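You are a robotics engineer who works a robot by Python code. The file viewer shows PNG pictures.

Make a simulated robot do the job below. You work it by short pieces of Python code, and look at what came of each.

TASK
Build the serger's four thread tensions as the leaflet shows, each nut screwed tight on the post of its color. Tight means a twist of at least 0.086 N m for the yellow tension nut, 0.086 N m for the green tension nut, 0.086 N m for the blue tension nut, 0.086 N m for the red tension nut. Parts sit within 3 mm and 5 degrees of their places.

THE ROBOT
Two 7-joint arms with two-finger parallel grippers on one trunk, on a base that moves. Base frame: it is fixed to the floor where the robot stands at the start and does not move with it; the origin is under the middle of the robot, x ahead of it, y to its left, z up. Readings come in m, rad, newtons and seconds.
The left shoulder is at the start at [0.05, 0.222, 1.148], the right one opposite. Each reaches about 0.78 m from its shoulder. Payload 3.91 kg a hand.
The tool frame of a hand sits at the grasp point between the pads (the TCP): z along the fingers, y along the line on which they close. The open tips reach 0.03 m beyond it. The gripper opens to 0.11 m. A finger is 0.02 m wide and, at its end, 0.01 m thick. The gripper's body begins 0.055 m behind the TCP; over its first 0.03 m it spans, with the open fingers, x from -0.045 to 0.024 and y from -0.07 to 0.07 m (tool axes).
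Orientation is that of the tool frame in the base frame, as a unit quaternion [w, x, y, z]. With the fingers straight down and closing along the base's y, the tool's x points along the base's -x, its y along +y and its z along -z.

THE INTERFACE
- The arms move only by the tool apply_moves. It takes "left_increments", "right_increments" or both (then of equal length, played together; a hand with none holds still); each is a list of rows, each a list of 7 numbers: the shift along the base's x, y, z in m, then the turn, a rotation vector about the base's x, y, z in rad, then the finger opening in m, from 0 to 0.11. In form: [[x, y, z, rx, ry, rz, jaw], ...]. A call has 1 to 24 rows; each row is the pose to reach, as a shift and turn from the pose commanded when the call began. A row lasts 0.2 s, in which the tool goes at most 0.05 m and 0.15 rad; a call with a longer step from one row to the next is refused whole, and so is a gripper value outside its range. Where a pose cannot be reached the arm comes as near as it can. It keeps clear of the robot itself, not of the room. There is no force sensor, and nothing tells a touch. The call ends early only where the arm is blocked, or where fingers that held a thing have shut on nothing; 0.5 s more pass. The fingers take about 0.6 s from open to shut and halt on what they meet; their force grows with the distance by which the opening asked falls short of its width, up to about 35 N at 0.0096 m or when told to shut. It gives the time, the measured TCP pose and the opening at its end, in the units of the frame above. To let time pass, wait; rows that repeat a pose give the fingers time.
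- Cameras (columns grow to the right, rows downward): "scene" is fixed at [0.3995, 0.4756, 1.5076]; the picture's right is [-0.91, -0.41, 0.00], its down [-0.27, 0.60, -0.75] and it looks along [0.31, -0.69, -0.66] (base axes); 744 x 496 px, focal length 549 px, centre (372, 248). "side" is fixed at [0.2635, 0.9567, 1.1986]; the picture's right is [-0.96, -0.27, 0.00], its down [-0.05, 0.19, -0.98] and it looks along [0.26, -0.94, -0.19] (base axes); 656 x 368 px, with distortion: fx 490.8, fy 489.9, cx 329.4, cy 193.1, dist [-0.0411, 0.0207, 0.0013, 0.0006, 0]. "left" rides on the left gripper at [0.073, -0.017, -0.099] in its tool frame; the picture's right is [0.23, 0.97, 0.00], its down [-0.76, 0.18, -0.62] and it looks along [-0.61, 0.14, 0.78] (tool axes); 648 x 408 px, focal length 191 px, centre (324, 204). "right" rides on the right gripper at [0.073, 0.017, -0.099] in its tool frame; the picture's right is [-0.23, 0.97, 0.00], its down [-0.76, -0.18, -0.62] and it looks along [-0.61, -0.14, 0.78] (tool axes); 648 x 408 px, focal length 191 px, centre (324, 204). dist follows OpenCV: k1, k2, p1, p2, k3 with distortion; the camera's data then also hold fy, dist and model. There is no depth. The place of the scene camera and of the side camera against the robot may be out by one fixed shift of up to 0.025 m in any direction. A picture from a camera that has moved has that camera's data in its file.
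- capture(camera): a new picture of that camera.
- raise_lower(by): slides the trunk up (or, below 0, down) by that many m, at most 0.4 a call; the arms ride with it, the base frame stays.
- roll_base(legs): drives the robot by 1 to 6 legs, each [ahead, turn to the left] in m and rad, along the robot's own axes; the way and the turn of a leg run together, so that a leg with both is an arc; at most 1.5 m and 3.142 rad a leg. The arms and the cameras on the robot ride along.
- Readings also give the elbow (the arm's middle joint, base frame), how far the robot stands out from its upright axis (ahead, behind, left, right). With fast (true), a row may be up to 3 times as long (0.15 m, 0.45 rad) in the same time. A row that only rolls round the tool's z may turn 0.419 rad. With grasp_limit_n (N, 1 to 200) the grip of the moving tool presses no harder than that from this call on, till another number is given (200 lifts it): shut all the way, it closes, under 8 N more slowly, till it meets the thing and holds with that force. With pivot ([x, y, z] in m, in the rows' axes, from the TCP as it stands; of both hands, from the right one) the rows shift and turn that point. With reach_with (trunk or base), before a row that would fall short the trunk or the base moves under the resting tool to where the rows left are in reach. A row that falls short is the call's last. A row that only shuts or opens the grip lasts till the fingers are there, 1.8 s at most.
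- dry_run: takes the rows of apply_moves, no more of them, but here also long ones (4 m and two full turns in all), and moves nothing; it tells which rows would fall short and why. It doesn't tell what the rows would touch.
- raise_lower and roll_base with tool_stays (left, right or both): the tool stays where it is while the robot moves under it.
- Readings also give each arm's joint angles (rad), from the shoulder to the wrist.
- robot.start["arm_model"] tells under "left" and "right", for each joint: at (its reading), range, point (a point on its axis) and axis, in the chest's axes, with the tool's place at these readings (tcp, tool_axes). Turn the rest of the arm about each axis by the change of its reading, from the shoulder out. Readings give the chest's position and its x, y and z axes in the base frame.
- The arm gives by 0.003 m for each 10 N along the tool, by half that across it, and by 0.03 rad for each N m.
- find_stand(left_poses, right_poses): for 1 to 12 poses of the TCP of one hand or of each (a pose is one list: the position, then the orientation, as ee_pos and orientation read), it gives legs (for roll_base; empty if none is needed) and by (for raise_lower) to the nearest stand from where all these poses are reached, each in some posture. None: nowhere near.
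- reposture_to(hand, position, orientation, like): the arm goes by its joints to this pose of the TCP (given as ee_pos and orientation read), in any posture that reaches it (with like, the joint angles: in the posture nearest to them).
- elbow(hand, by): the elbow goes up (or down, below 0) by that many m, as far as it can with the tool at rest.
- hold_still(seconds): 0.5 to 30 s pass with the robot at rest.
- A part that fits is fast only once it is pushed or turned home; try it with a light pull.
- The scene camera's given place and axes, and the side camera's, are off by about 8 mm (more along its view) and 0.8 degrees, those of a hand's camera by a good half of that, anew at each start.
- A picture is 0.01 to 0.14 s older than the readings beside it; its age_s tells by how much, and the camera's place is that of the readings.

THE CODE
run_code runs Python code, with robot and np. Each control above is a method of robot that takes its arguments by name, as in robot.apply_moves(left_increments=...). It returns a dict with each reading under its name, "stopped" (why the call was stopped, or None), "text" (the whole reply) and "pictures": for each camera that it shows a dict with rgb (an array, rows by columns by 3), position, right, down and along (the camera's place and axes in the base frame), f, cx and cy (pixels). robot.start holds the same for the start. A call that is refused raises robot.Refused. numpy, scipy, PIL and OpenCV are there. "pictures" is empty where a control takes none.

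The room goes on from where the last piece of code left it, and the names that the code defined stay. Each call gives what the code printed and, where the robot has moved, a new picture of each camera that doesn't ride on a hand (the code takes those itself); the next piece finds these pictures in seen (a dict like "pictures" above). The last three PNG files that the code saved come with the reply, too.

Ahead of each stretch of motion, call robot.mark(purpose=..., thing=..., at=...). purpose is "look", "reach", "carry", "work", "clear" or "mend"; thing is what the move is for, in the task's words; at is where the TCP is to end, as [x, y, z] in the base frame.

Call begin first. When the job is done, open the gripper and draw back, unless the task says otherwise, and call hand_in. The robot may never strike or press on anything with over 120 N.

Request:
begin()

```text
The code runs in /workdir/runs/start0.
clock: 0.0
left_ee_pos: [0.3603, 0.1843, 1.1321]
left_orientation: [0.0, 0.0, 1.0, 0.0]
left_width: 0.1099
left_joint angles: [2.021, 0.852, -1.494, 1.969, 2.018, -1.827, 1.189]
left_elbow: [0.2387, 0.4315, 1.2391]
right_ee_pos: [0.3868, -0.1147, 1.1244]
right_orientation: [-0.001, 0.001, 1.0, 0.0]
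right_width: 0.11
right_joint angles: [1.785, 0.583, -1.265, 1.822, -1.274, 1.927, -1.819]
right_elbow: [0.3037, -0.3701, 1.2122]
trunk travel left (down, up): [-0.39, 0.093]
robot x, y, heading: [-0.002, -0.0035, 0.001]
stands out: [0.432, 0.293, 0.494, 0.435]
chest position: [0.0005, 0.0001, 1.1467]
chest axes: [[1.0, 0.0, 0.0], [0.0, 1.0, 0.0], [0.0, 0.0, 1.0]]
at 0 s; pictures: scene, side
```

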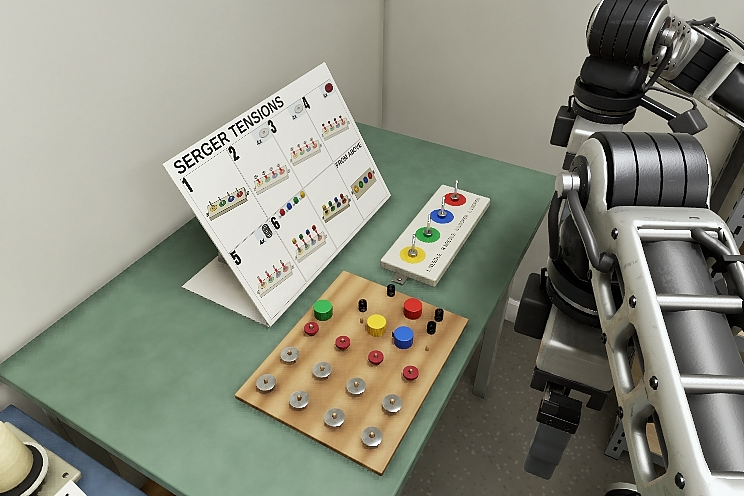

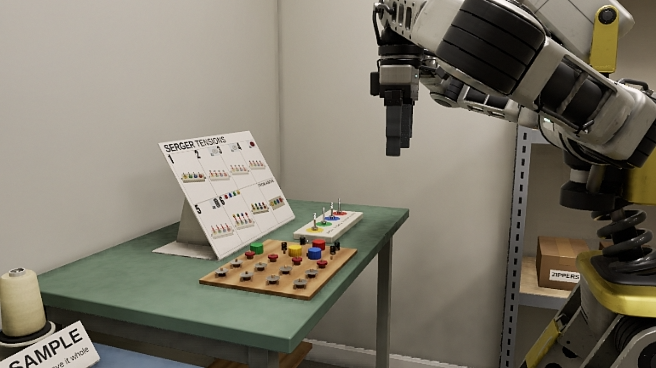

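```python
from PIL import Image
import cv2, pickle
print(robot.start.keys())
print(robot.start['arm_model'])
P={}
for c in ['scene','side','left','right']:
    r=robot.capture(camera=c)
    P[c]=r['pictures'][c]
    print(c,{k:v for k,v in P[c].items() if k!='rgb'})
def crop(img,box,s,name):
    im=Image.fromarray(img).crop(box)
    im=im.resize((int(im.width*s),int(im.height*s)),Image.LANCZOS); im.save(name)
crop(P['scene']['rgb'],(150,50,410,340),4,'a.png')
crop(P['left']['rgb'],(0,0,648,408),2,'b.png')
crop(P['right']['rgb'],(0,0,648,408),2,'c.png')
```

```text
dict_keys(['stopped', 'text', 'clock', 'left_ee_pos', 'left_orientation', 'left_width', 'left_joint angles', 'left_elbow', 'right_ee_pos', 'right_orientation', 'right_width', 'right_joint angles', 'right_elbow', 'trunk travel left (down, up)', 'robot x, y, heading', 'stands out', 'chest position', 'chest axes', 'pictures', 'arm_model'])
{'left': {'at': [2.02039, 0.85172, -1.49383, 1.96908, 2.0169, -1.82719, 1.18822], 'range': [[-1.15192, 2.96706], [-0.40143, 2.56563], [-2.56563, 2.56563], [0.03491, 2.51327], [-2.86234, 2.86234], [-2.00713, 2.00713], [-3.00197, 3.00197]], 'point': [[0.05, 0.1578, 0.0], [0.05, 0.2222, 0.0], [0.103, 0.2894, 0.0256], [0.2394, 0.433, 0.0931], [0.2887, 0.3591, 0.1248], [0.3596, 0.1834, 0.1744], [0.3595, 0.1834, 0.1194]], 'axis': [[0.0, -1.0, 0.0], [-0.4345, 0.0, 0.9007], [-0.5932, -0.7524, -0.2862], [0.4854, -0.0507, -0.8728], [-0.3619, 0.8971, -0.2533], [-0.9274, -0.3741, 0.0003], [0.0004, -0.0002, 1.0]], 'slides': [False, False, False, False, False, False, False], 'tcp': [0.3595, 0.1835, -0.0156], 'tool_axes': [[-1.0, -0.0008, 0.0004], [-0.0008, 1.0, 0.0002], [-0.0004, 0.0002, -1.0]]}, 'right': {'at': [1.78547, 0.58311, -1.26519, 1.8216, -1.27444, 1.92772, -1.81916], 'range': [[-1.15192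, 2.96706], [-0.40143, 2.56563], [-2.56563, 2.56563], [0.03491, 2.51327], [-2.86234, 2.86234], [-2.00713, 2.00713], [-3.00197, 3.00197]], 'point': [[0.05, -0.1578, 0.0], [0.05, -0.2222, 0.0], [0.1228, -0.2714, 0.0159], [0.3017, -0.3702, 0.061], [0.3412, -0.2932, 0.0986], [0.3867, -0.1154, 0.167], [0.3866, -0.1155, 0.112]], 'axis': [[0.0, -1.0, 0.0], [0.213, 0.0, -0.9771], [0.8156, -0.5506, 0.1778], [-0.365, -0.2512, 0.8965], [0.2324, 0.9078, 0.349], [-0.9688, 0.2478, 0.0007], [-0.0008, -0.0002, -1.0]], 'slides': [False, False, False, False, False, False, False], 'tcp': [0.3865, -0.1155, -0.023], 'tool_axes': [[-1.0, 0.0021, 0.0008], [0.0021, 1.0, -0.0002], [-0.0008, -0.0002, -1.0]]}}
scene {'position': array([0.3995, 0.4756, 1.5076]), 'right': array([-0.9107, -0.4131,  0.    ]), 'down': array([-0.2709,  0.5973, -0.7549]), 'along': array([ 0.3119, -0.6875, -0.6558]), 'f': 548.6, 'cx': 372.0, 'cy': 248.0, 'age_s': 0.098}
side {'position': array([0.2635, 0.9567, 1.1986]), 'right': array([-0.963 , -0.2693,  0.    ]), 'down': array([-0.0521,  0.1861, -0.9811]), 'along': array([ 0.2643, -0.9449, -0.1933]), 'f': 490.8, 'cx': 329.4, 'cy': 193.1, 'fy': 489.9, 'dist': array([-0.0411,  0.0207,  0.0013,  0.0006,  0.    ]), 'model': 'radial', 'age_s': 0.121}
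left {'position': array([0.2876, 0.1668, 1.231 ]), 'right': array([-2.295e-01,  9.734e-01, -3.000e-04]), 'down': array([0.7606, 0.1795, 0.6238]), 'along': array([ 0.6073,  0.1429, -0.7816]), 'f': 191.2, 'cx': 324.0, 'cy': 204.0, 'age_s': 0.048}
right {'position': array([ 0.3145, -0.0983,  1.222 ]), 'right': array([ 2.298e-01,  9.733e-01, -6.000e-04]), 'down': array([ 0.7612, -0.1794,  0.6232]), 'along': array([ 0.6064, -0.1436, -0.7821]), 'f': 191.2, 'cx': 324.0, 'cy': 204.0, 'age_s': 0.022}
at 0 s; pictures: a.png, b.png, c.png
```

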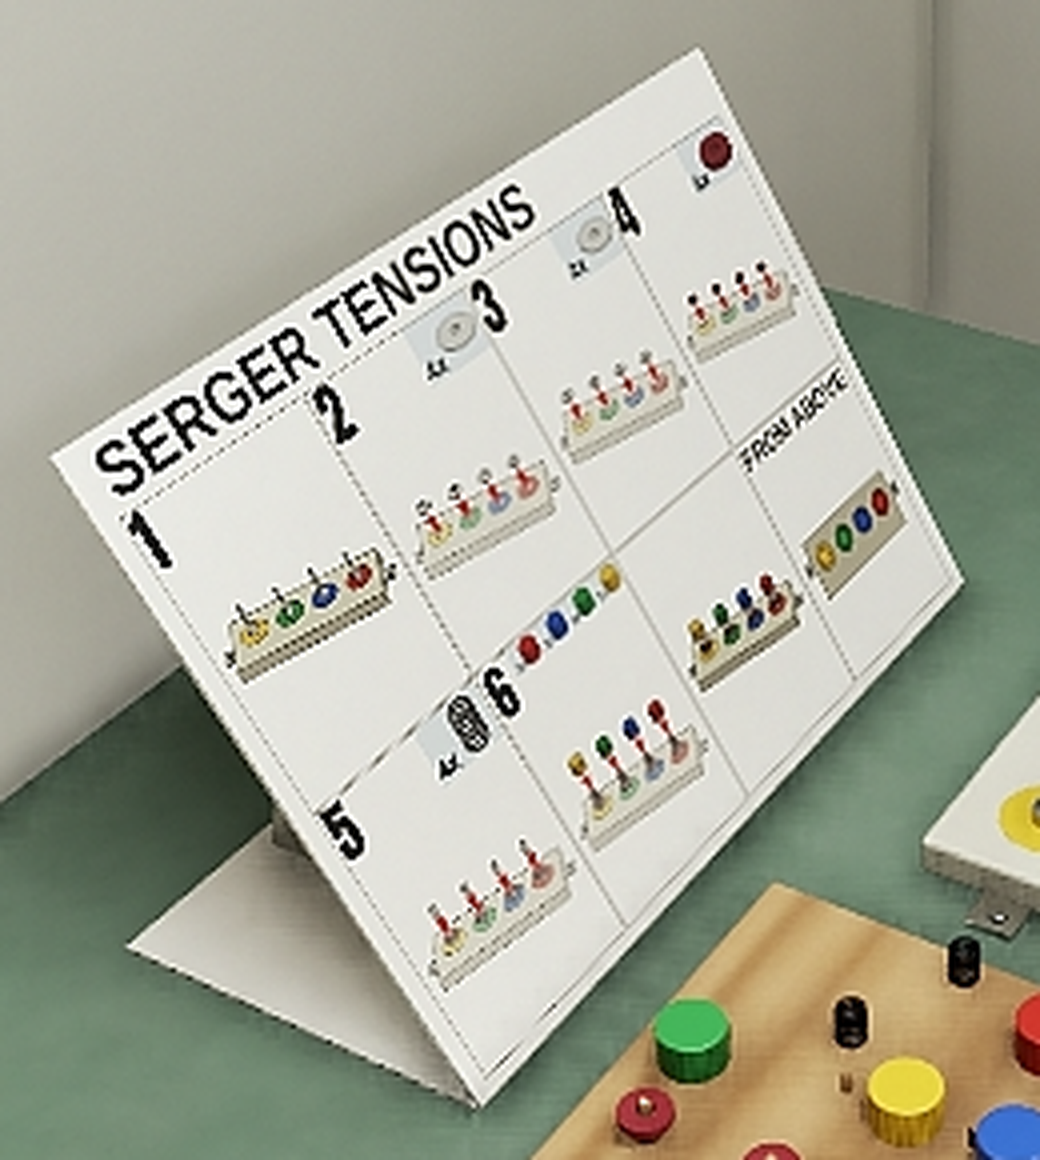

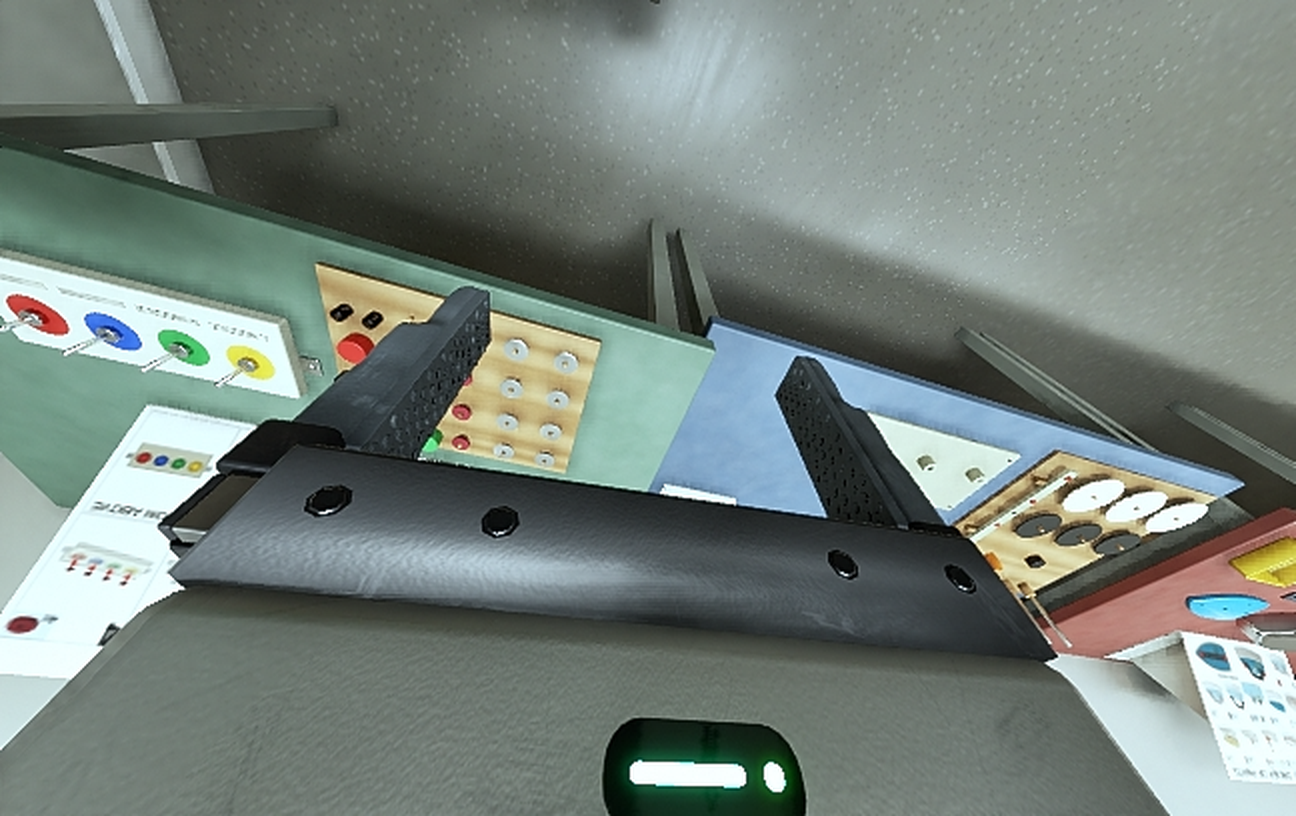

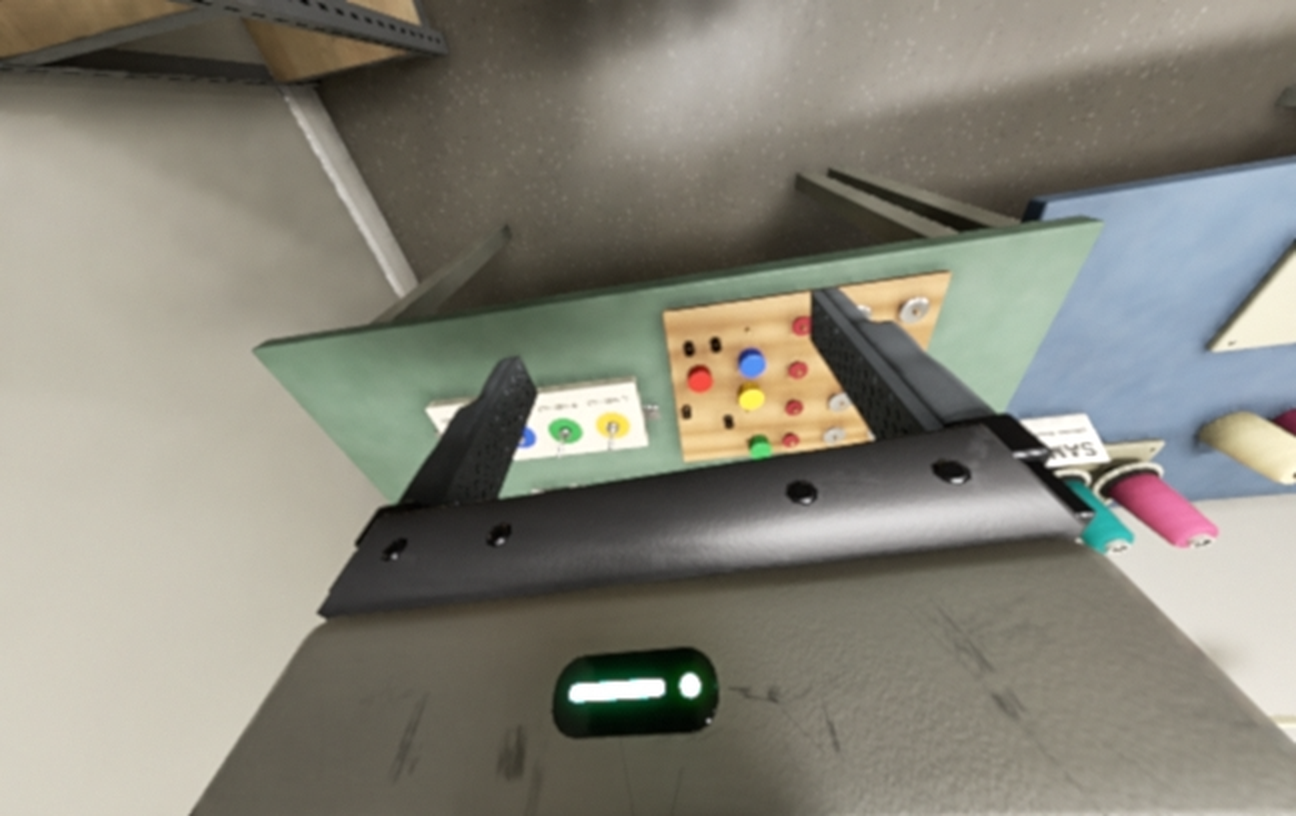

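```python
def cap(c,n=1):
    acc=None
    for i in range(n):
        r=robot.capture(camera=c); p=dict(r['pictures'][c])
        acc=p['rgb'].astype(float) if acc is None else acc+p['rgb']
    p['rgb']=np.clip(acc/n+0.5,0,255).astype(np.uint8); p['rd']={k:v for k,v in r.items() if k!='pictures'}
    return p
import time
t=time.time()
P0={c:cap(c,6) for c in ['scene','side','left','right']}
print(time.time()-t, P0['scene']['rd'])
crop(P0['scene']['rgb'],(225,260,475,480),5,'a.png')
crop(P0['scene']['rgb'],(370,165,500,295),8,'b.png')
crop(P0['side']['rgb'],(190,185,380,305),7,'c.png')
```

```text
6.378814697265625 {'stopped': None, 'text': 'taken', 'taken': ''}
at 0 s; pictures: a.png, b.png, c.png
```

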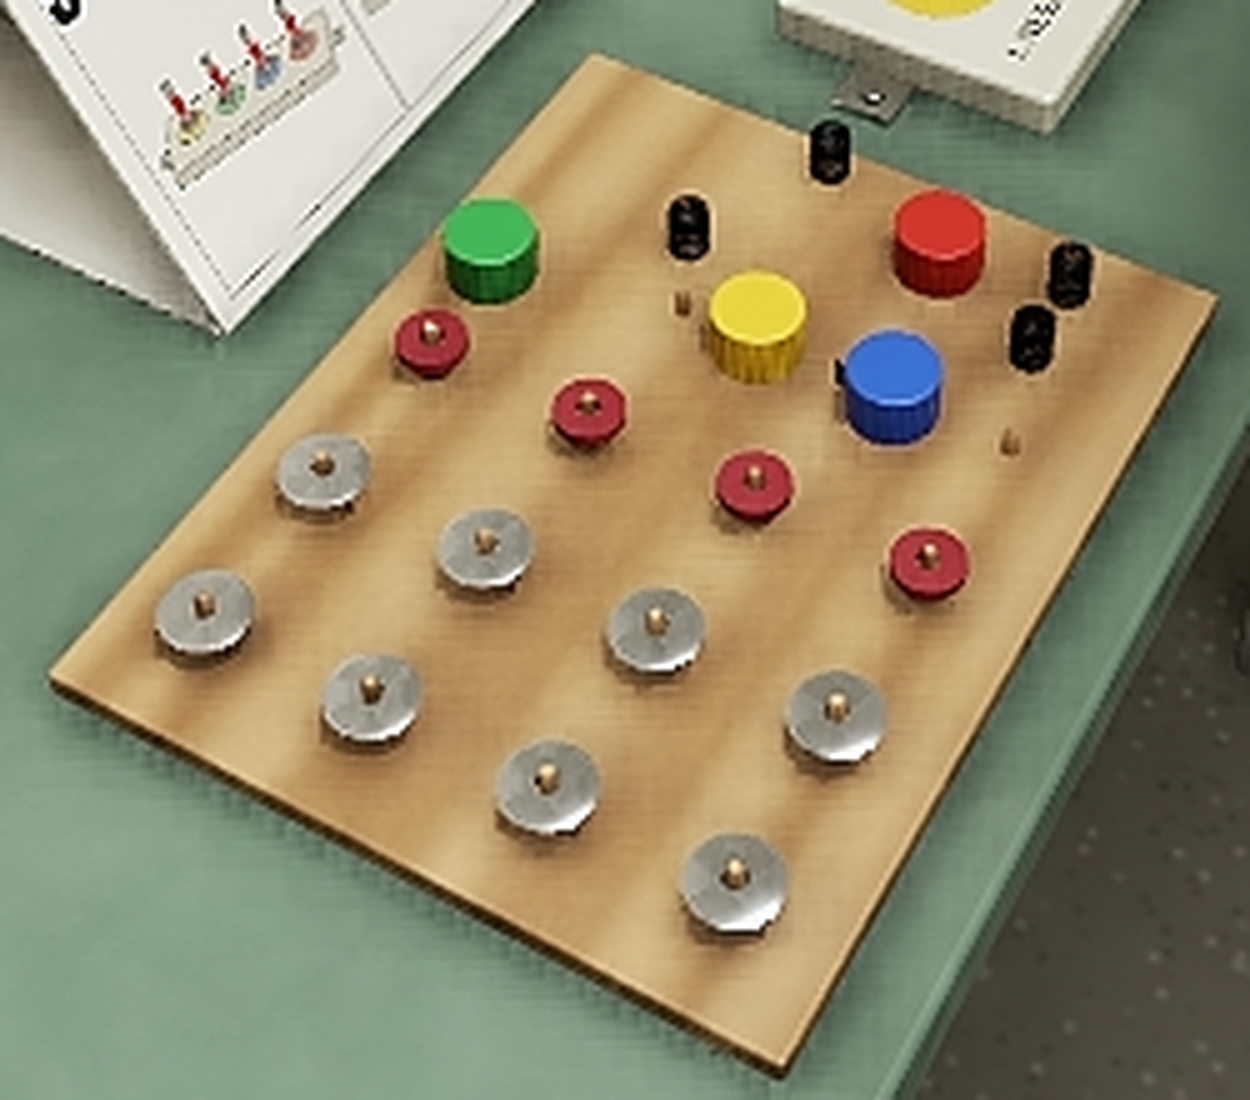

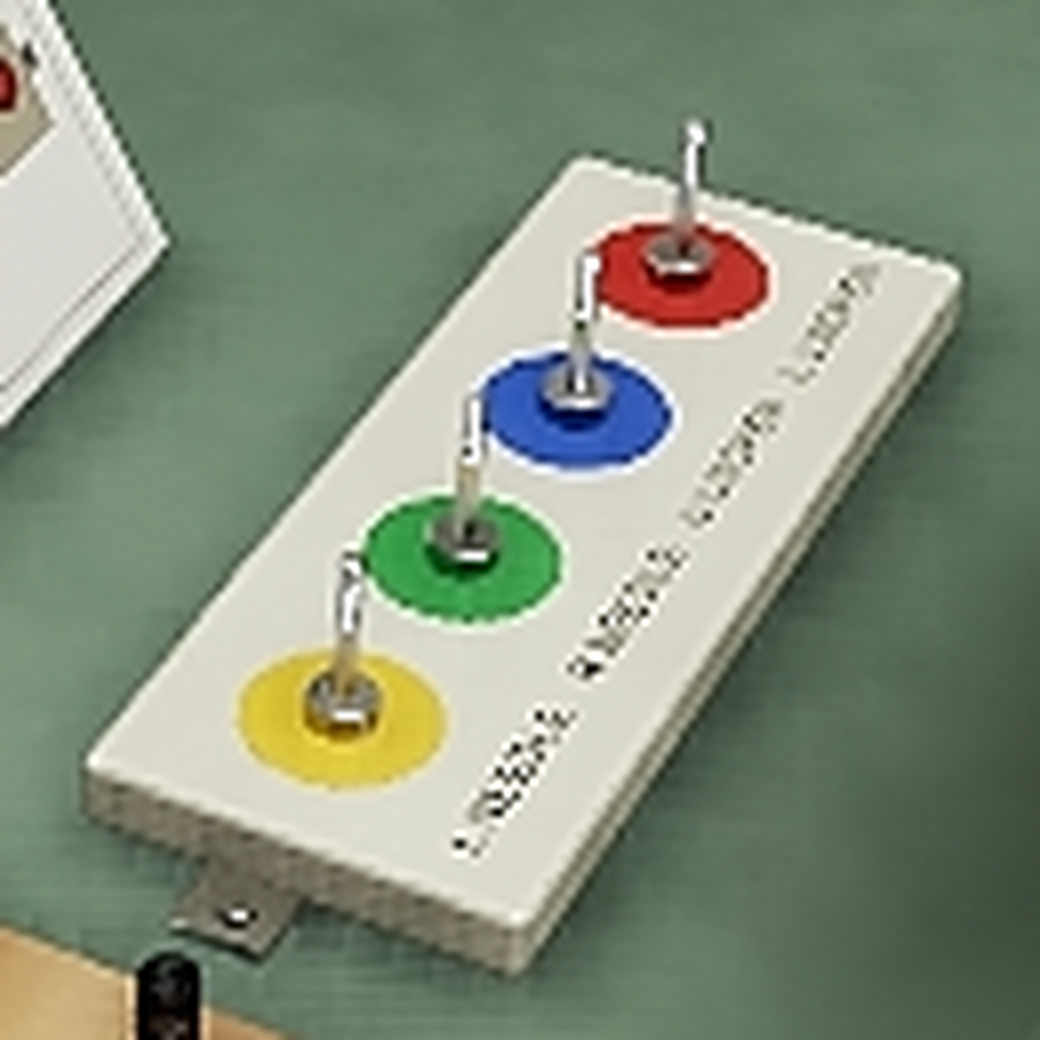

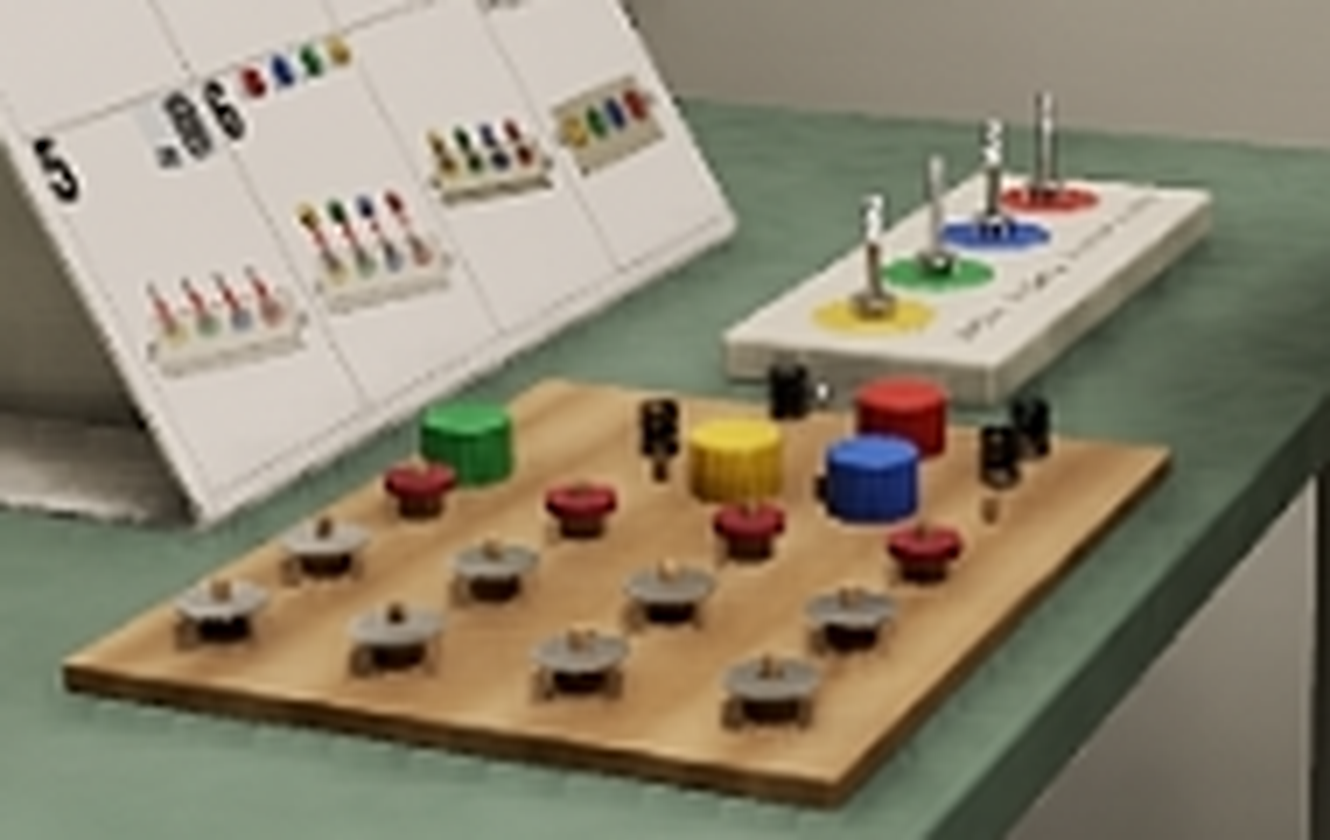

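```python
from scipy.spatial.transform import Rotation as Rot
from scipy.optimize import least_squares
def ray(p,u,v):
    fy=p.get('fy',p['f'])
    if 'dist' in p:
        K=np.array([[p['f'],0,p['cx']],[0,fy,p['cy']],[0,0,1]])
        x,y=cv2.undistortPoints(np.array([[[u,v]]],float),K,np.array(p['dist']))[0,0]
    else: x,y=(u-p['cx'])/p['f'],(v-p['cy'])/fy
    d=x*np.array(p['right'])+y*np.array(p['down'])+np.array(p['along'])
    return np.array(p['position']),d/np.linalg.norm(d)
def proj(p,X):
    X=np.asarray(X,float); d=X-np.array(p['position'])
    z=d@np.array(p['along']); x=d@np.array(p['right'])/z; y=d@np.array(p['down'])/z
    if 'dist' in p:
        k1,k2,p1,p2,k3=p['dist']; r2=x*x+y*y; s=1+k1*r2+k2*r2*r2+k3*r2**3
        x,y=x*s+2*p1*x*y+p2*(r2+2*x*x), y*s+p1*(r2+2*y*y)+2*p2*x*y
    return np.stack([p['cx']+p['f']*x,p['cy']+p.get('fy',p['f'])*y],-1)
def tri(obs):
    A=np.zeros((3,3));b=np.zeros(3)
    for p,u,v in obs:
        o,d=ray(p,u,v);M=np.eye(3)-np.outer(d,d);A+=M;b+=M@o
    X=np.linalg.solve(A,b)
    return X,[np.round(proj(p,X)-[u,v],1) for p,u,v in obs]
def onz(p,u,v,z):
    o,d=ray(p,u,v);return o+d*(z-o[2])/d[2]
np.set_printoptions(precision=4,suppress=True,linewidth=160)
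sa=lambda x,y:(P0['scene'],225+x/5,260+y/5)
sb=lambda x,y:(P0['scene'],370+x/8,165+y/8)
sc=lambda x,y:(P0['side'],190+x/7,185+y/7)
hl=lambda x,y:(P0['left'],x/2,y/2)
hr=lambda x,y:(P0['right'],x/2,y/2)
pts={'ytop':[sb(351,555),sc(875,198),hl(216,386)],'gtop':[sb(473,397),sc(936,157),hl(141,371)],'btop':[sb(590,255),sc(993,121),hl(63,354)],'rtop':[sb(696,122),sc(1045,93)],
'ybase':[sb(342,718),sc(875,316),hl(251,363),hr(612,425)],'gbase':[sb(463,558),sc(936,272),hl(184,347),hr(565,431)],
'gnut':[sa(490,233),sc(467,415)],'ynut':[sa(757,306),sc(736,432),hr(751,399)],'bnut':[sa(894,366),sc(872,448),hr(751,363)],'rnut':[sa(940,226),sc(902,391),hr(699,380)],
'c1':[sa(50,678),sc(63,664),hl(566,471)],'c2':[sa(785,1066),sc(838,778),hl(601,340),hr(950,273)],'c3':[sa(1217,294),sc(1171,451),hl(316,264),hr(664,311)],'c4':[sa(594,53),sc(548,379),hr(683,460)],
'd0':[sa(735,884),sc(772,680),hl(567,363),hr(914,310)],'d3':[sa(205,612),sc(222,600),hl(547,459)]}
for k,o in pts.items():
    print(k,*tri(o[:2]),'|',*(tri(o) if len(o)>2 else ''))
src=np.float32([[163,164],[325,62],[391,195],[270.5,327]])
dst=np.float32([[0,0],[1400,0],[1400,1000],[0,1000]])
H=cv2.getPerspectiveTransform(src-0.5,dst)
Image.fromarray(cv2.warpPerspective(P0['scene']['rgb'],H,(1400,1000),flags=cv2.INTER_CUBIC)).save('a.png')
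for a,b in zip(src,[(158,143),(250,131),(295,217),(219,260)]): print(tri([(P0['scene'],*a),(P0['side'],*b)]))
crop(P0['left']['rgb'][::-1,::-1].copy(),(648-320,408-340,648,408-110),4,'b.png')
```

```text
ytop [ 0.6343 -0.2226  0.9019] [array([1.2, 0.1]), array([-0.8, -0. ])] | [ 0.6352 -0.2342  0.8944] [array([ 2.9, -0.6]), array([0.1, 1.8]), array([0.4, 2.9])]
gtop [ 0.6284 -0.2832  0.9045] [array([1.1, 0.1]), array([-0.8, -0. ])] | [ 0.6298 -0.2987  0.8961] [array([ 3. , -1.1]), array([0.3, 1.8]), array([1.4, 3.2])]
btop [ 0.6217 -0.3432  0.9066] [array([0.9, 0. ]), array([-0.6,  0. ])] | [ 0.623  -0.361   0.8977] [array([ 2.8, -1.3]), array([0.6, 1.8]), array([2.1, 3.6])]
rtop [ 0.6168 -0.4084  0.9053] [array([0.7, 0. ]), array([-0.5,  0. ])] |
ybase [ 0.6332 -0.2195  0.8576] [array([1. , 0.1]), array([-0.7, -0. ])] | [ 0.6286 -0.2232  0.8522] [array([4. , 1.8]), array([1.4, 1.7]), array([2.9, 2.4]), array([-0.9,  3.4])]
gbase [ 0.6275 -0.2815  0.8592] [array([0.8, 0. ]), array([-0.6,  0. ])] | [ 0.6227 -0.2863  0.8534] [array([3.9, 1.6]), array([1.6, 1.7]), array([3.8, 3.2]), array([-1.1,  3.2])]
gnut [ 0.7148 -0.0349  0.8673] [array([0.9, 0.1]), array([-0.6, -0.1])] |
ynut [ 0.625  -0.0425  0.8668] [array([1.2, 0.1]), array([-0.9, -0.1])] | [ 0.6213 -0.043   0.8626] [array([3.5, 2.5]), array([0.8, 1.8]), array([0.4, 4.3])]
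bnut [ 0.5776 -0.0376  0.867 ] [array([1.2, 0.1]), array([-0.8, -0. ])] | [ 0.5731 -0.0392  0.8617] [array([4.2, 2.6]), array([1.3, 2.2]), array([0.6, 5.5])]
rnut [ 0.5854 -0.096   0.8682] [array([1.1, 0.1]), array([-0.8, -0. ])] | [ 0.5816 -0.0992  0.8622] [array([3.9, 2.1]), array([1.1, 2.2]), array([0.7, 5.1])]
c1 [0.7578 0.1484 0.845 ] [array([1. , 0.1]), array([-0.8, -0.2])] | [0.7573 0.145  0.8371] [array([3.6, 1.6]), array([0.6, 3. ]), array([-0.8,  3.4])]
c2 [0.5237 0.1665 0.8453] [array([1.7, 0.2]), array([-1.2, -0. ])] | [0.5181 0.1642 0.8393] [array([6.5, 2.7]), array([2.1, 2.9]), array([-0.2,  4.2]), array([-0.8,  2.6])]
c3 [ 0.5003 -0.1254  0.8455] [array([1.3, 0.1]), array([-0.9,  0. ])] | [ 0.4934 -0.1249  0.8432] [array([5.2, 2.6]), array([1.9, 1.3]), array([2.2, 3.8]), array([-0.8,  4. ])]
c4 [ 0.7314 -0.141   0.848 ] [array([1. , 0.1]), array([-0.7, -0.1])] | [ 0.729  -0.1432  0.8419] [array([2.9, 2.2]), array([0.6, 2.1]), array([0.3, 3.9])]
d0 [0.5532 0.132  0.856 ] [array([1.5, 0.2]), array([-1.1, -0.1])] | [0.5479 0.1303 0.8504] [array([5.8, 2.9]), array([1.9, 2.7]), array([0.1, 3. ]), array([-0.7,  3.5])]
d3 [0.724  0.118  0.8567] [array([1.3, 0.2]), array([-0.9, -0.2])] | [0.7225 0.1157 0.85  ] [array([3.6, 2.1]), array([0.4, 2.7]), array([-1. ,  3.4])]
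(array([0.9302, 0.004 , 1.0977]), [array([0.3, 0.1]), array([-0.2, -0.1])])
(array([ 0.891 , -0.399 ,  1.0983]), [array([0.7, 0.1]), array([-0.5, -0.1])])
(array([ 0.7472, -0.3881,  0.8449]), [array([0.4, 0. ]), array([-0.3, -0. ])])
(array([0.7838, 0.017 , 0.8402]), [array([0.6, 0.1]), array([-0.5, -0.1])])
at 0 s; pictures: a.png, b.png
```

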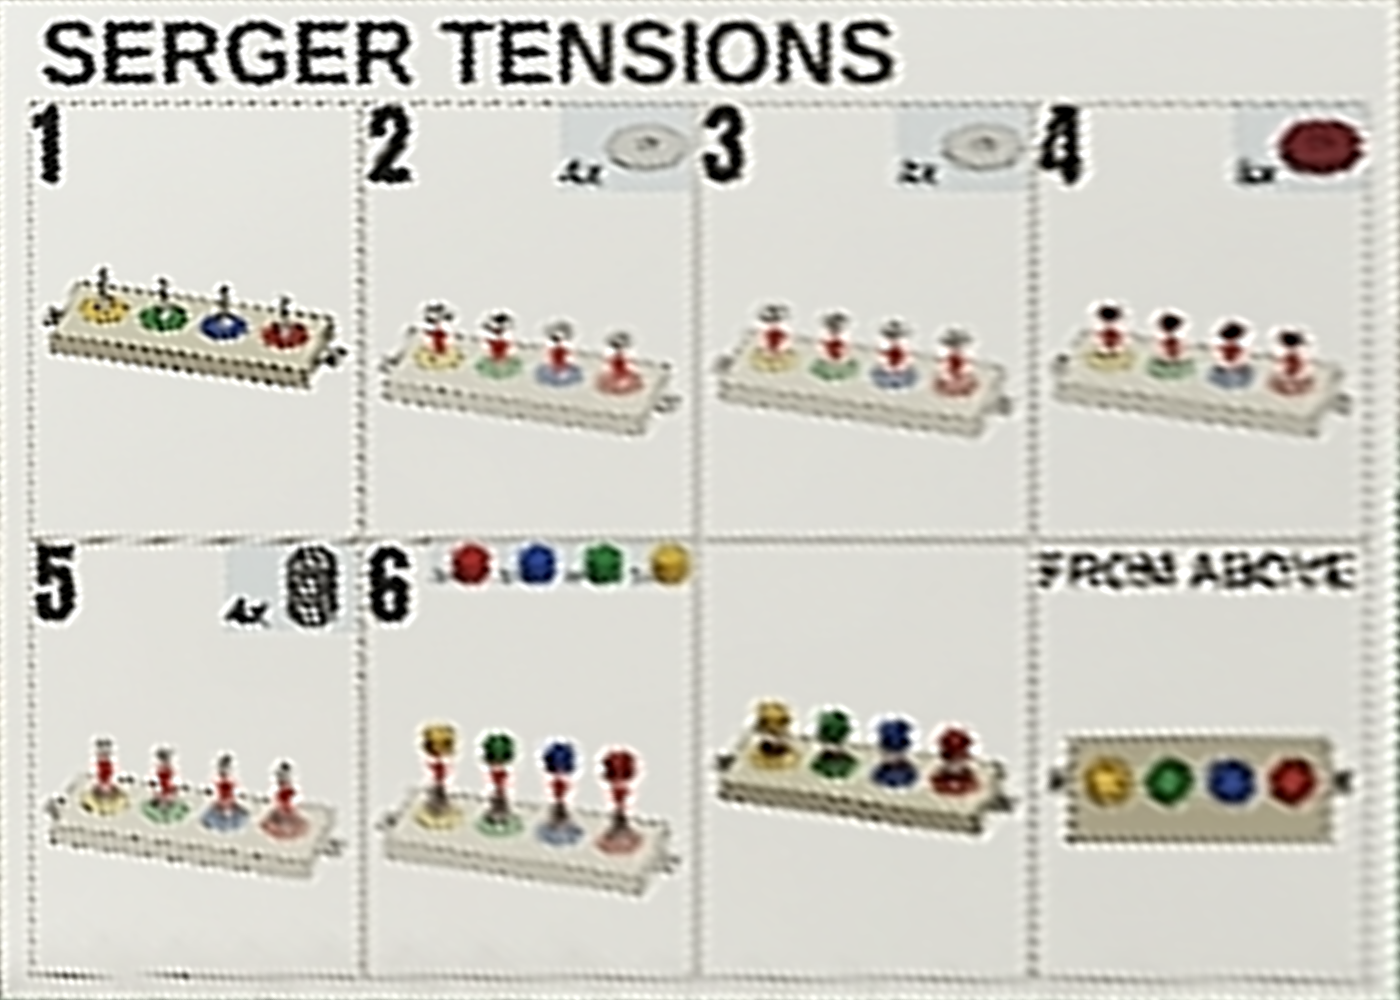

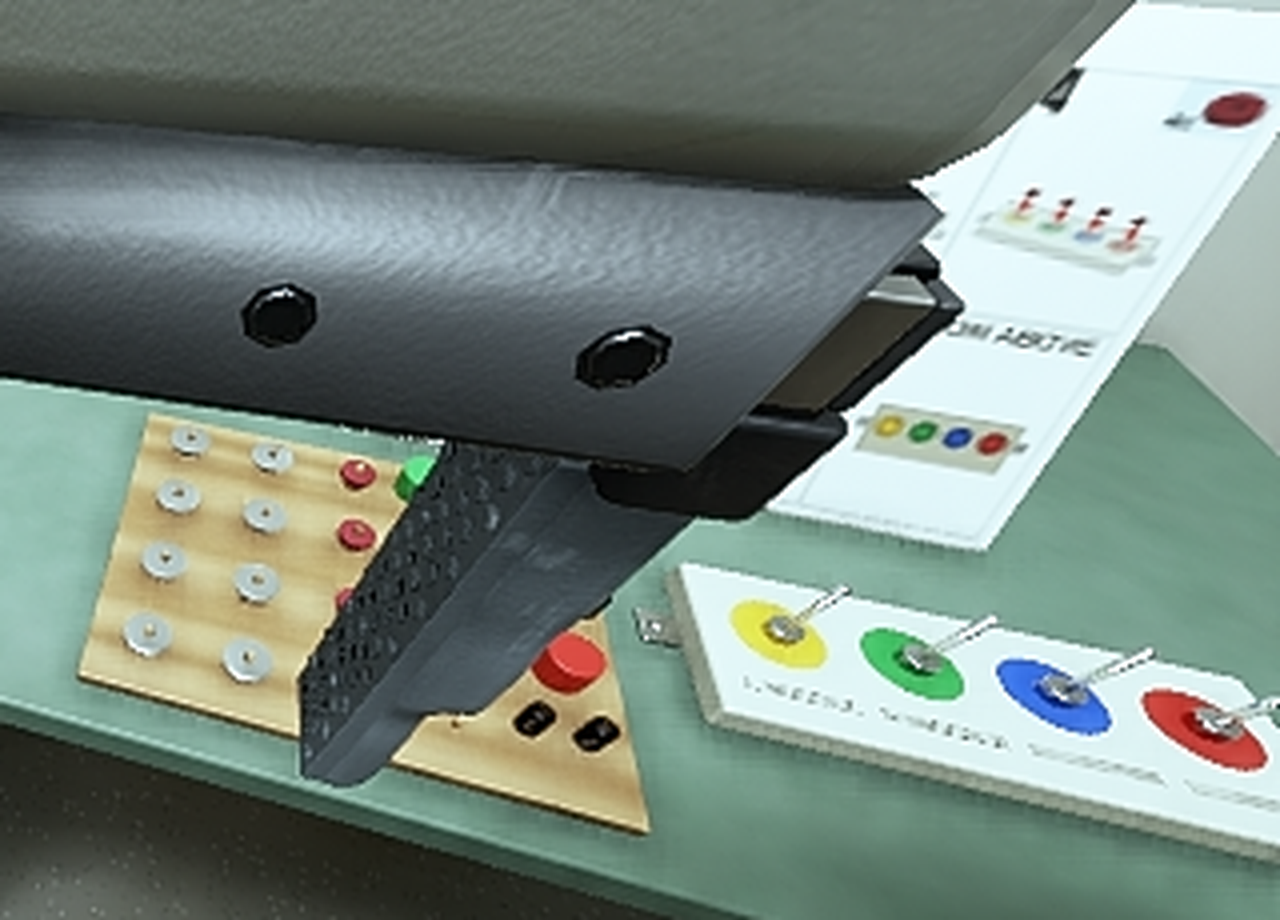

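```python
R0=Rot.from_quat([0,1,0,0])
def Ryaw(a): return Rot.from_rotvec([0,0,a])*R0
def q_of(R):
    x,y,z,w=R.as_quat(); return [w,x,y,z]
def R_of(q): return Rot.from_quat([q[1],q[2],q[3],q[0]])
T=[(0.724,0.118,0.875),(0.55,0.13,0.875),(0.715,-0.035,0.875),(0.53,-0.09,0.875),(0.63,-0.22,0.88),(0.615,-0.41,0.88),(0.615,-0.41,0.96),(0.724,0.118,0.95)]
for a in [0,0.4]:
    r=robot.find_stand(right_poses=[list(t)+q_of(Ryaw(a)) for t in T]); print(r['text'])
# table edge, robot's trunk
for uv in [(556,177),(398,496),(0,368)]: print(onz(P0['scene'],*uv,0.838))
for uv in [(578,255),(525,365),(562,190)]:
    o,d=ray(P0['side'],*uv); print(o+d*(0-o[1])/d[1])
for uv in [(505/2,232/2),(800/2,180/2),(440/2,45/2),(310/2,88/2)]: print(onz(P0['right'],*uv,0))
for uv in [(655/2,2/2),(658/2,222/2),(335/2,115/2)]: print(onz(P0['left'],*uv,0))
```

```text
legs: [[0.0, 0.321], [0.2372, 0.0], [0.0, -0.059]]
by: 0.0
legs: [[0.0, 0.321], [0.2372, 0.0], [0.0, -0.059]]
by: 0.0
[ 0.4493 -0.6082  0.838 ]
[0.4977 0.1821 0.838 ]
[1.1093 0.2499 0.838 ]
[0.0518 0.     0.9113]
[0.1268 0.     0.6752]
[0.0898 0.     1.0324]
[ 0.509  -0.5843  0.    ]
[0.5728 0.2726 0.    ]
[ 0.0999 -0.5456  0.    ]
[ 0.0953 -0.8989  0.    ]
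[0.1133 0.1413 0.    ]
[0.5501 0.2587 0.    ]
[ 0.4952 -0.6068  0.    ]
at 0 s; pictures: scene, side
```

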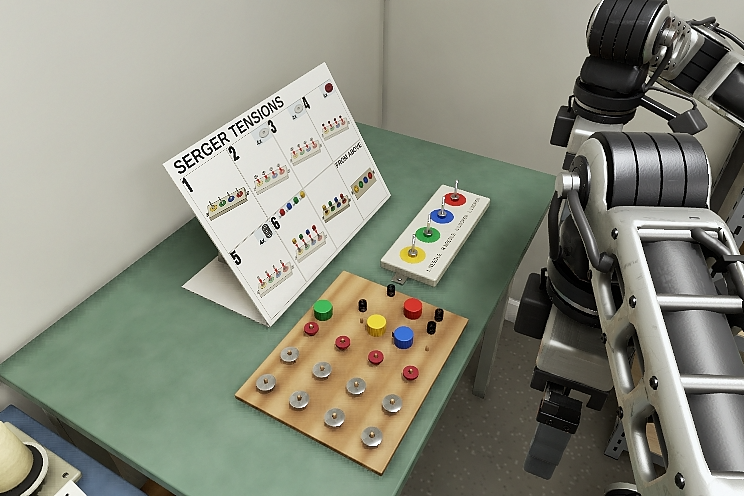

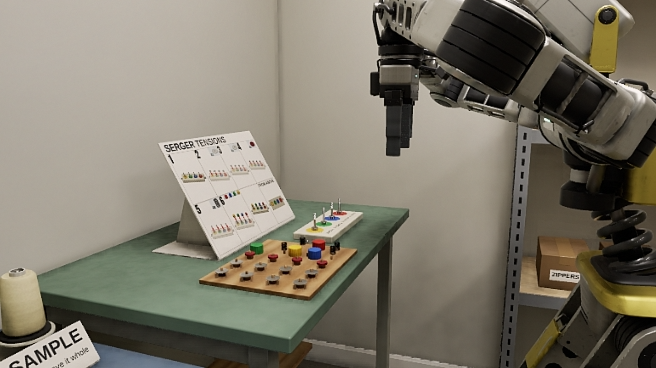

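```python
AM=robot.start['arm_model']
def fk(q,h='right'):
    m=AM[h]; R=np.eye(3); t=np.zeros(3); pts=[]
    for i in range(7):
        a=np.array(m['axis'][i]); a/=np.linalg.norm(a); p=np.array(m['point'][i])
        pts.append(R@p+t)
        Ri=Rot.from_rotvec(a*(q[i]-m['at'][i])).as_matrix()
        t=R@(p-Ri@p)+t; R=R@Ri
    return R@np.array(m['tcp'])+t, R@np.array(m['tool_axes']).T, np.array(pts)
def ik(pos,R,q0,h='right',w=0.002):
    lo,hi=np.array(AM[h]['range']).T
    def f(q):
        p,Rm,_=fk(q,h)
        return np.r_[p-pos,0.3*Rot.from_matrix(Rm@R.as_matrix().T).as_rotvec(),w*(q-q0)[:6]]
    s=least_squares(f,np.clip(q0,lo+1e-3,hi-1e-3),bounds=(lo,hi))
    return s.x,np.linalg.norm(s.fun[:6]),np.minimum(s.x-lo,hi-s.x).min()
q0=np.array(AM['right']['at'])
for s,th in [(0.18,0.3),(0.17,0.42),(0.2,0.3)]:
    b=np.array([s/th*np.sin(th),s/th*(1-np.cos(th)),1.1467]); Rb=Rot.from_rotvec([0,0,th])
    print(s,th,b,b+Rb.apply([0.05,-0.222,0]))
    for t in T:
        q,e,m=ik(Rb.inv().apply(np.array(t)-b),Rb.inv()*Ryaw(0),q0)
        pts=fk(q)[2]
        print(t,np.round(q,2),round(e,4),round(m,2),'elbow',np.round(Rb.apply(pts[3])+b,2))
```

```text
0.18 0.3 [0.1773 0.0268 1.1467] [ 0.2907 -0.1705  1.1467]
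(0.724, 0.118, 0.875) [ 1.41  0.23 -1.57  1.05 -1.69  1.46 -2.02] 0.0 0.55 elbow [ 0.58 -0.13  1.1 ]
(0.55, 0.13, 0.875) [ 1.37  0.31 -1.61  1.75 -1.78  1.51 -1.39] 0.0 0.5 elbow [ 0.58 -0.16  1.09]
(0.715, -0.035, 0.875) [ 1.37  0.73 -1.54  1.52 -1.72  1.46 -2.05] 0.0 0.55 elbow [ 0.56 -0.28  1.1 ]
(0.53, -0.09, 0.875) [ 1.3   1.11 -1.61  2.34 -1.86  1.45 -1.59] 0.0 0.17 elbow [ 0.5  -0.37  1.11]
(0.63, -0.22, 0.88) [ 1.36  1.41 -1.61  1.99 -1.7   1.36 -2.24] 0.0 0.52 elbow [ 0.44 -0.43  1.13]
(0.615, -0.41, 0.88) [ 1.45  1.76 -1.73  1.73 -1.59  1.3  -2.87] 0.0 0.13 elbow [ 0.34 -0.46  1.15]
(0.615, -0.41, 0.96) [ 1.58  1.8  -1.57  1.76 -1.57  1.58 -2.88] 0.0 0.13 elbow [ 0.33 -0.47  1.15]
(0.724, 0.118, 0.95) [ 1.53  0.25 -1.52  1.1  -1.62  1.59 -2.  ] 0.0 0.42 elbow [ 0.59 -0.14  1.14]
0.17 0.42 [0.165  0.0352 1.1467] [ 0.3012 -0.1471  1.1467]
(0.724, 0.118, 0.875) [ 1.4   0.45 -1.55  1.2  -1.7   1.46 -1.97] 0.0 0.55 elbow [ 0.6  -0.14  1.1 ]
(0.55, 0.13, 0.875) [ 1.35  0.5  -1.59  1.86 -1.79  1.51 -1.35] 0.0 0.5 elbow [ 0.59 -0.15  1.09]
(0.715, -0.035, 0.875) [ 1.35  0.94 -1.53  1.6  -1.71  1.44 -2.05] 0.0 0.57 elbow [ 0.57 -0.28  1.11]
(0.53, -0.09, 0.875) [ 1.3   1.33 -1.65  2.4  -1.86  1.39 -1.62] 0.0 0.11 elbow [ 0.5  -0.37  1.12]
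(0.63, -0.22, 0.88) [ 1.4   1.61 -1.67  2.02 -1.69  1.32 -2.29] 0.0 0.49 elbow [ 0.43 -0.42  1.14]
(0.615, -0.41, 0.88) [ 1.51  1.93 -1.78  1.7  -1.58  1.3  -2.95] 0.0 0.05 elbow [ 0.34 -0.44  1.15]
(0.615, -0.41, 0.96) [ 1.62  1.97 -1.59  1.74 -1.58  1.6  -2.95] 0.0 0.05 elbow [ 0.33 -0.44  1.14]
(0.724, 0.118, 0.95) [ 1.52  0.47 -1.5   1.24 -1.63  1.6  -1.95] 0.0 0.41 elbow [ 0.6  -0.14  1.13]
0.2 0.3 [0.197  0.0298 1.1467] [ 0.3104 -0.1675  1.1467]
(0.724, 0.118, 0.875) [ 1.4   0.28 -1.57  1.18 -1.7   1.46 -1.93] 0.0 0.54 elbow [ 0.6  -0.14  1.1 ]
(0.55, 0.13, 0.875) [ 1.36  0.31 -1.62  1.82 -1.79  1.51 -1.32] 0.0 0.5 elbow [ 0.6  -0.15  1.09]
(0.715, -0.035, 0.875) [ 1.36  0.77 -1.54  1.62 -1.73  1.46 -1.99] 0.0 0.55 elbow [ 0.58 -0.29  1.1 ]
(0.53, -0.09, 0.875) [ 1.29  1.13 -1.63  2.41 -1.89  1.45 -1.54] 0.0 0.1 elbow [ 0.52 -0.38  1.11]
(0.63, -0.22, 0.88) [ 1.37  1.46 -1.63  2.07 -1.72  1.35 -2.21] 0.0 0.44 elbow [ 0.45 -0.43  1.13]
(0.615, -0.41, 0.88) [ 1.47  1.83 -1.75  1.79 -1.61  1.3  -2.87] 0.0 0.13 elbow [ 0.34 -0.46  1.15]
(0.615, -0.41, 0.96) [ 1.59  1.87 -1.58  1.83 -1.57  1.59 -2.88] 0.0 0.12 elbow [ 0.33 -0.47  1.15]
(0.724, 0.118, 0.95) [ 1.53  0.29 -1.52  1.22 -1.62  1.59 -1.92] 0.0 0.41 elbow [ 0.61 -0.15  1.13]
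at 0 s; pictures: none, as the robot has not moved
```

```python
robot.mark(purpose='reach',thing='tension discs on the parts tray',at=[0.58,0.03,1.124])
r=robot.roll_base(legs=[[0.18,0.3]])
print(r['text'])
last=r
P1={c:cap(c,4) for c in ['left','right']}
crop(P1['right']['rgb'],(0,0,648,408),2,'a.png')
crop(P1['left']['rgb'],(0,0,648,408),2,'b.png')
```

```text
clock: 1.8
left_ee_pos: [0.4645, 0.3096, 1.1321]
left_orientation: [0.0, -0.151, 0.988, 0.0]
left_width: 0.1099
left_joint angles: [2.019, 0.852, -1.494, 1.969, 2.018, -1.827, 1.189]
left_elbow: [0.2734, 0.5095, 1.2421]
right_ee_pos: [0.5793, 0.0331, 1.1255]
right_orientation: [0.0, -0.15, 0.989, 0.0]
right_width: 0.11
right_joint angles: [1.785, 0.581, -1.265, 1.82, -1.274, 1.929, -1.819]
right_elbow: [0.5752, -0.2348, 1.2091]
trunk travel left (down, up): [-0.39, 0.093]
robot x, y, heading: [0.1739, 0.0275, 0.303]
stands out: [0.432, 0.293, 0.494, 0.435]
chest position: [0.1749, 0.0265, 1.148]
chest axes: [[0.9546, 0.2977, -0.0004], [-0.2977, 0.9546, -0.0002], [0.0003, 0.0003, 1.0]]
at 2 s; pictures: scene, side, a.png, b.png
```

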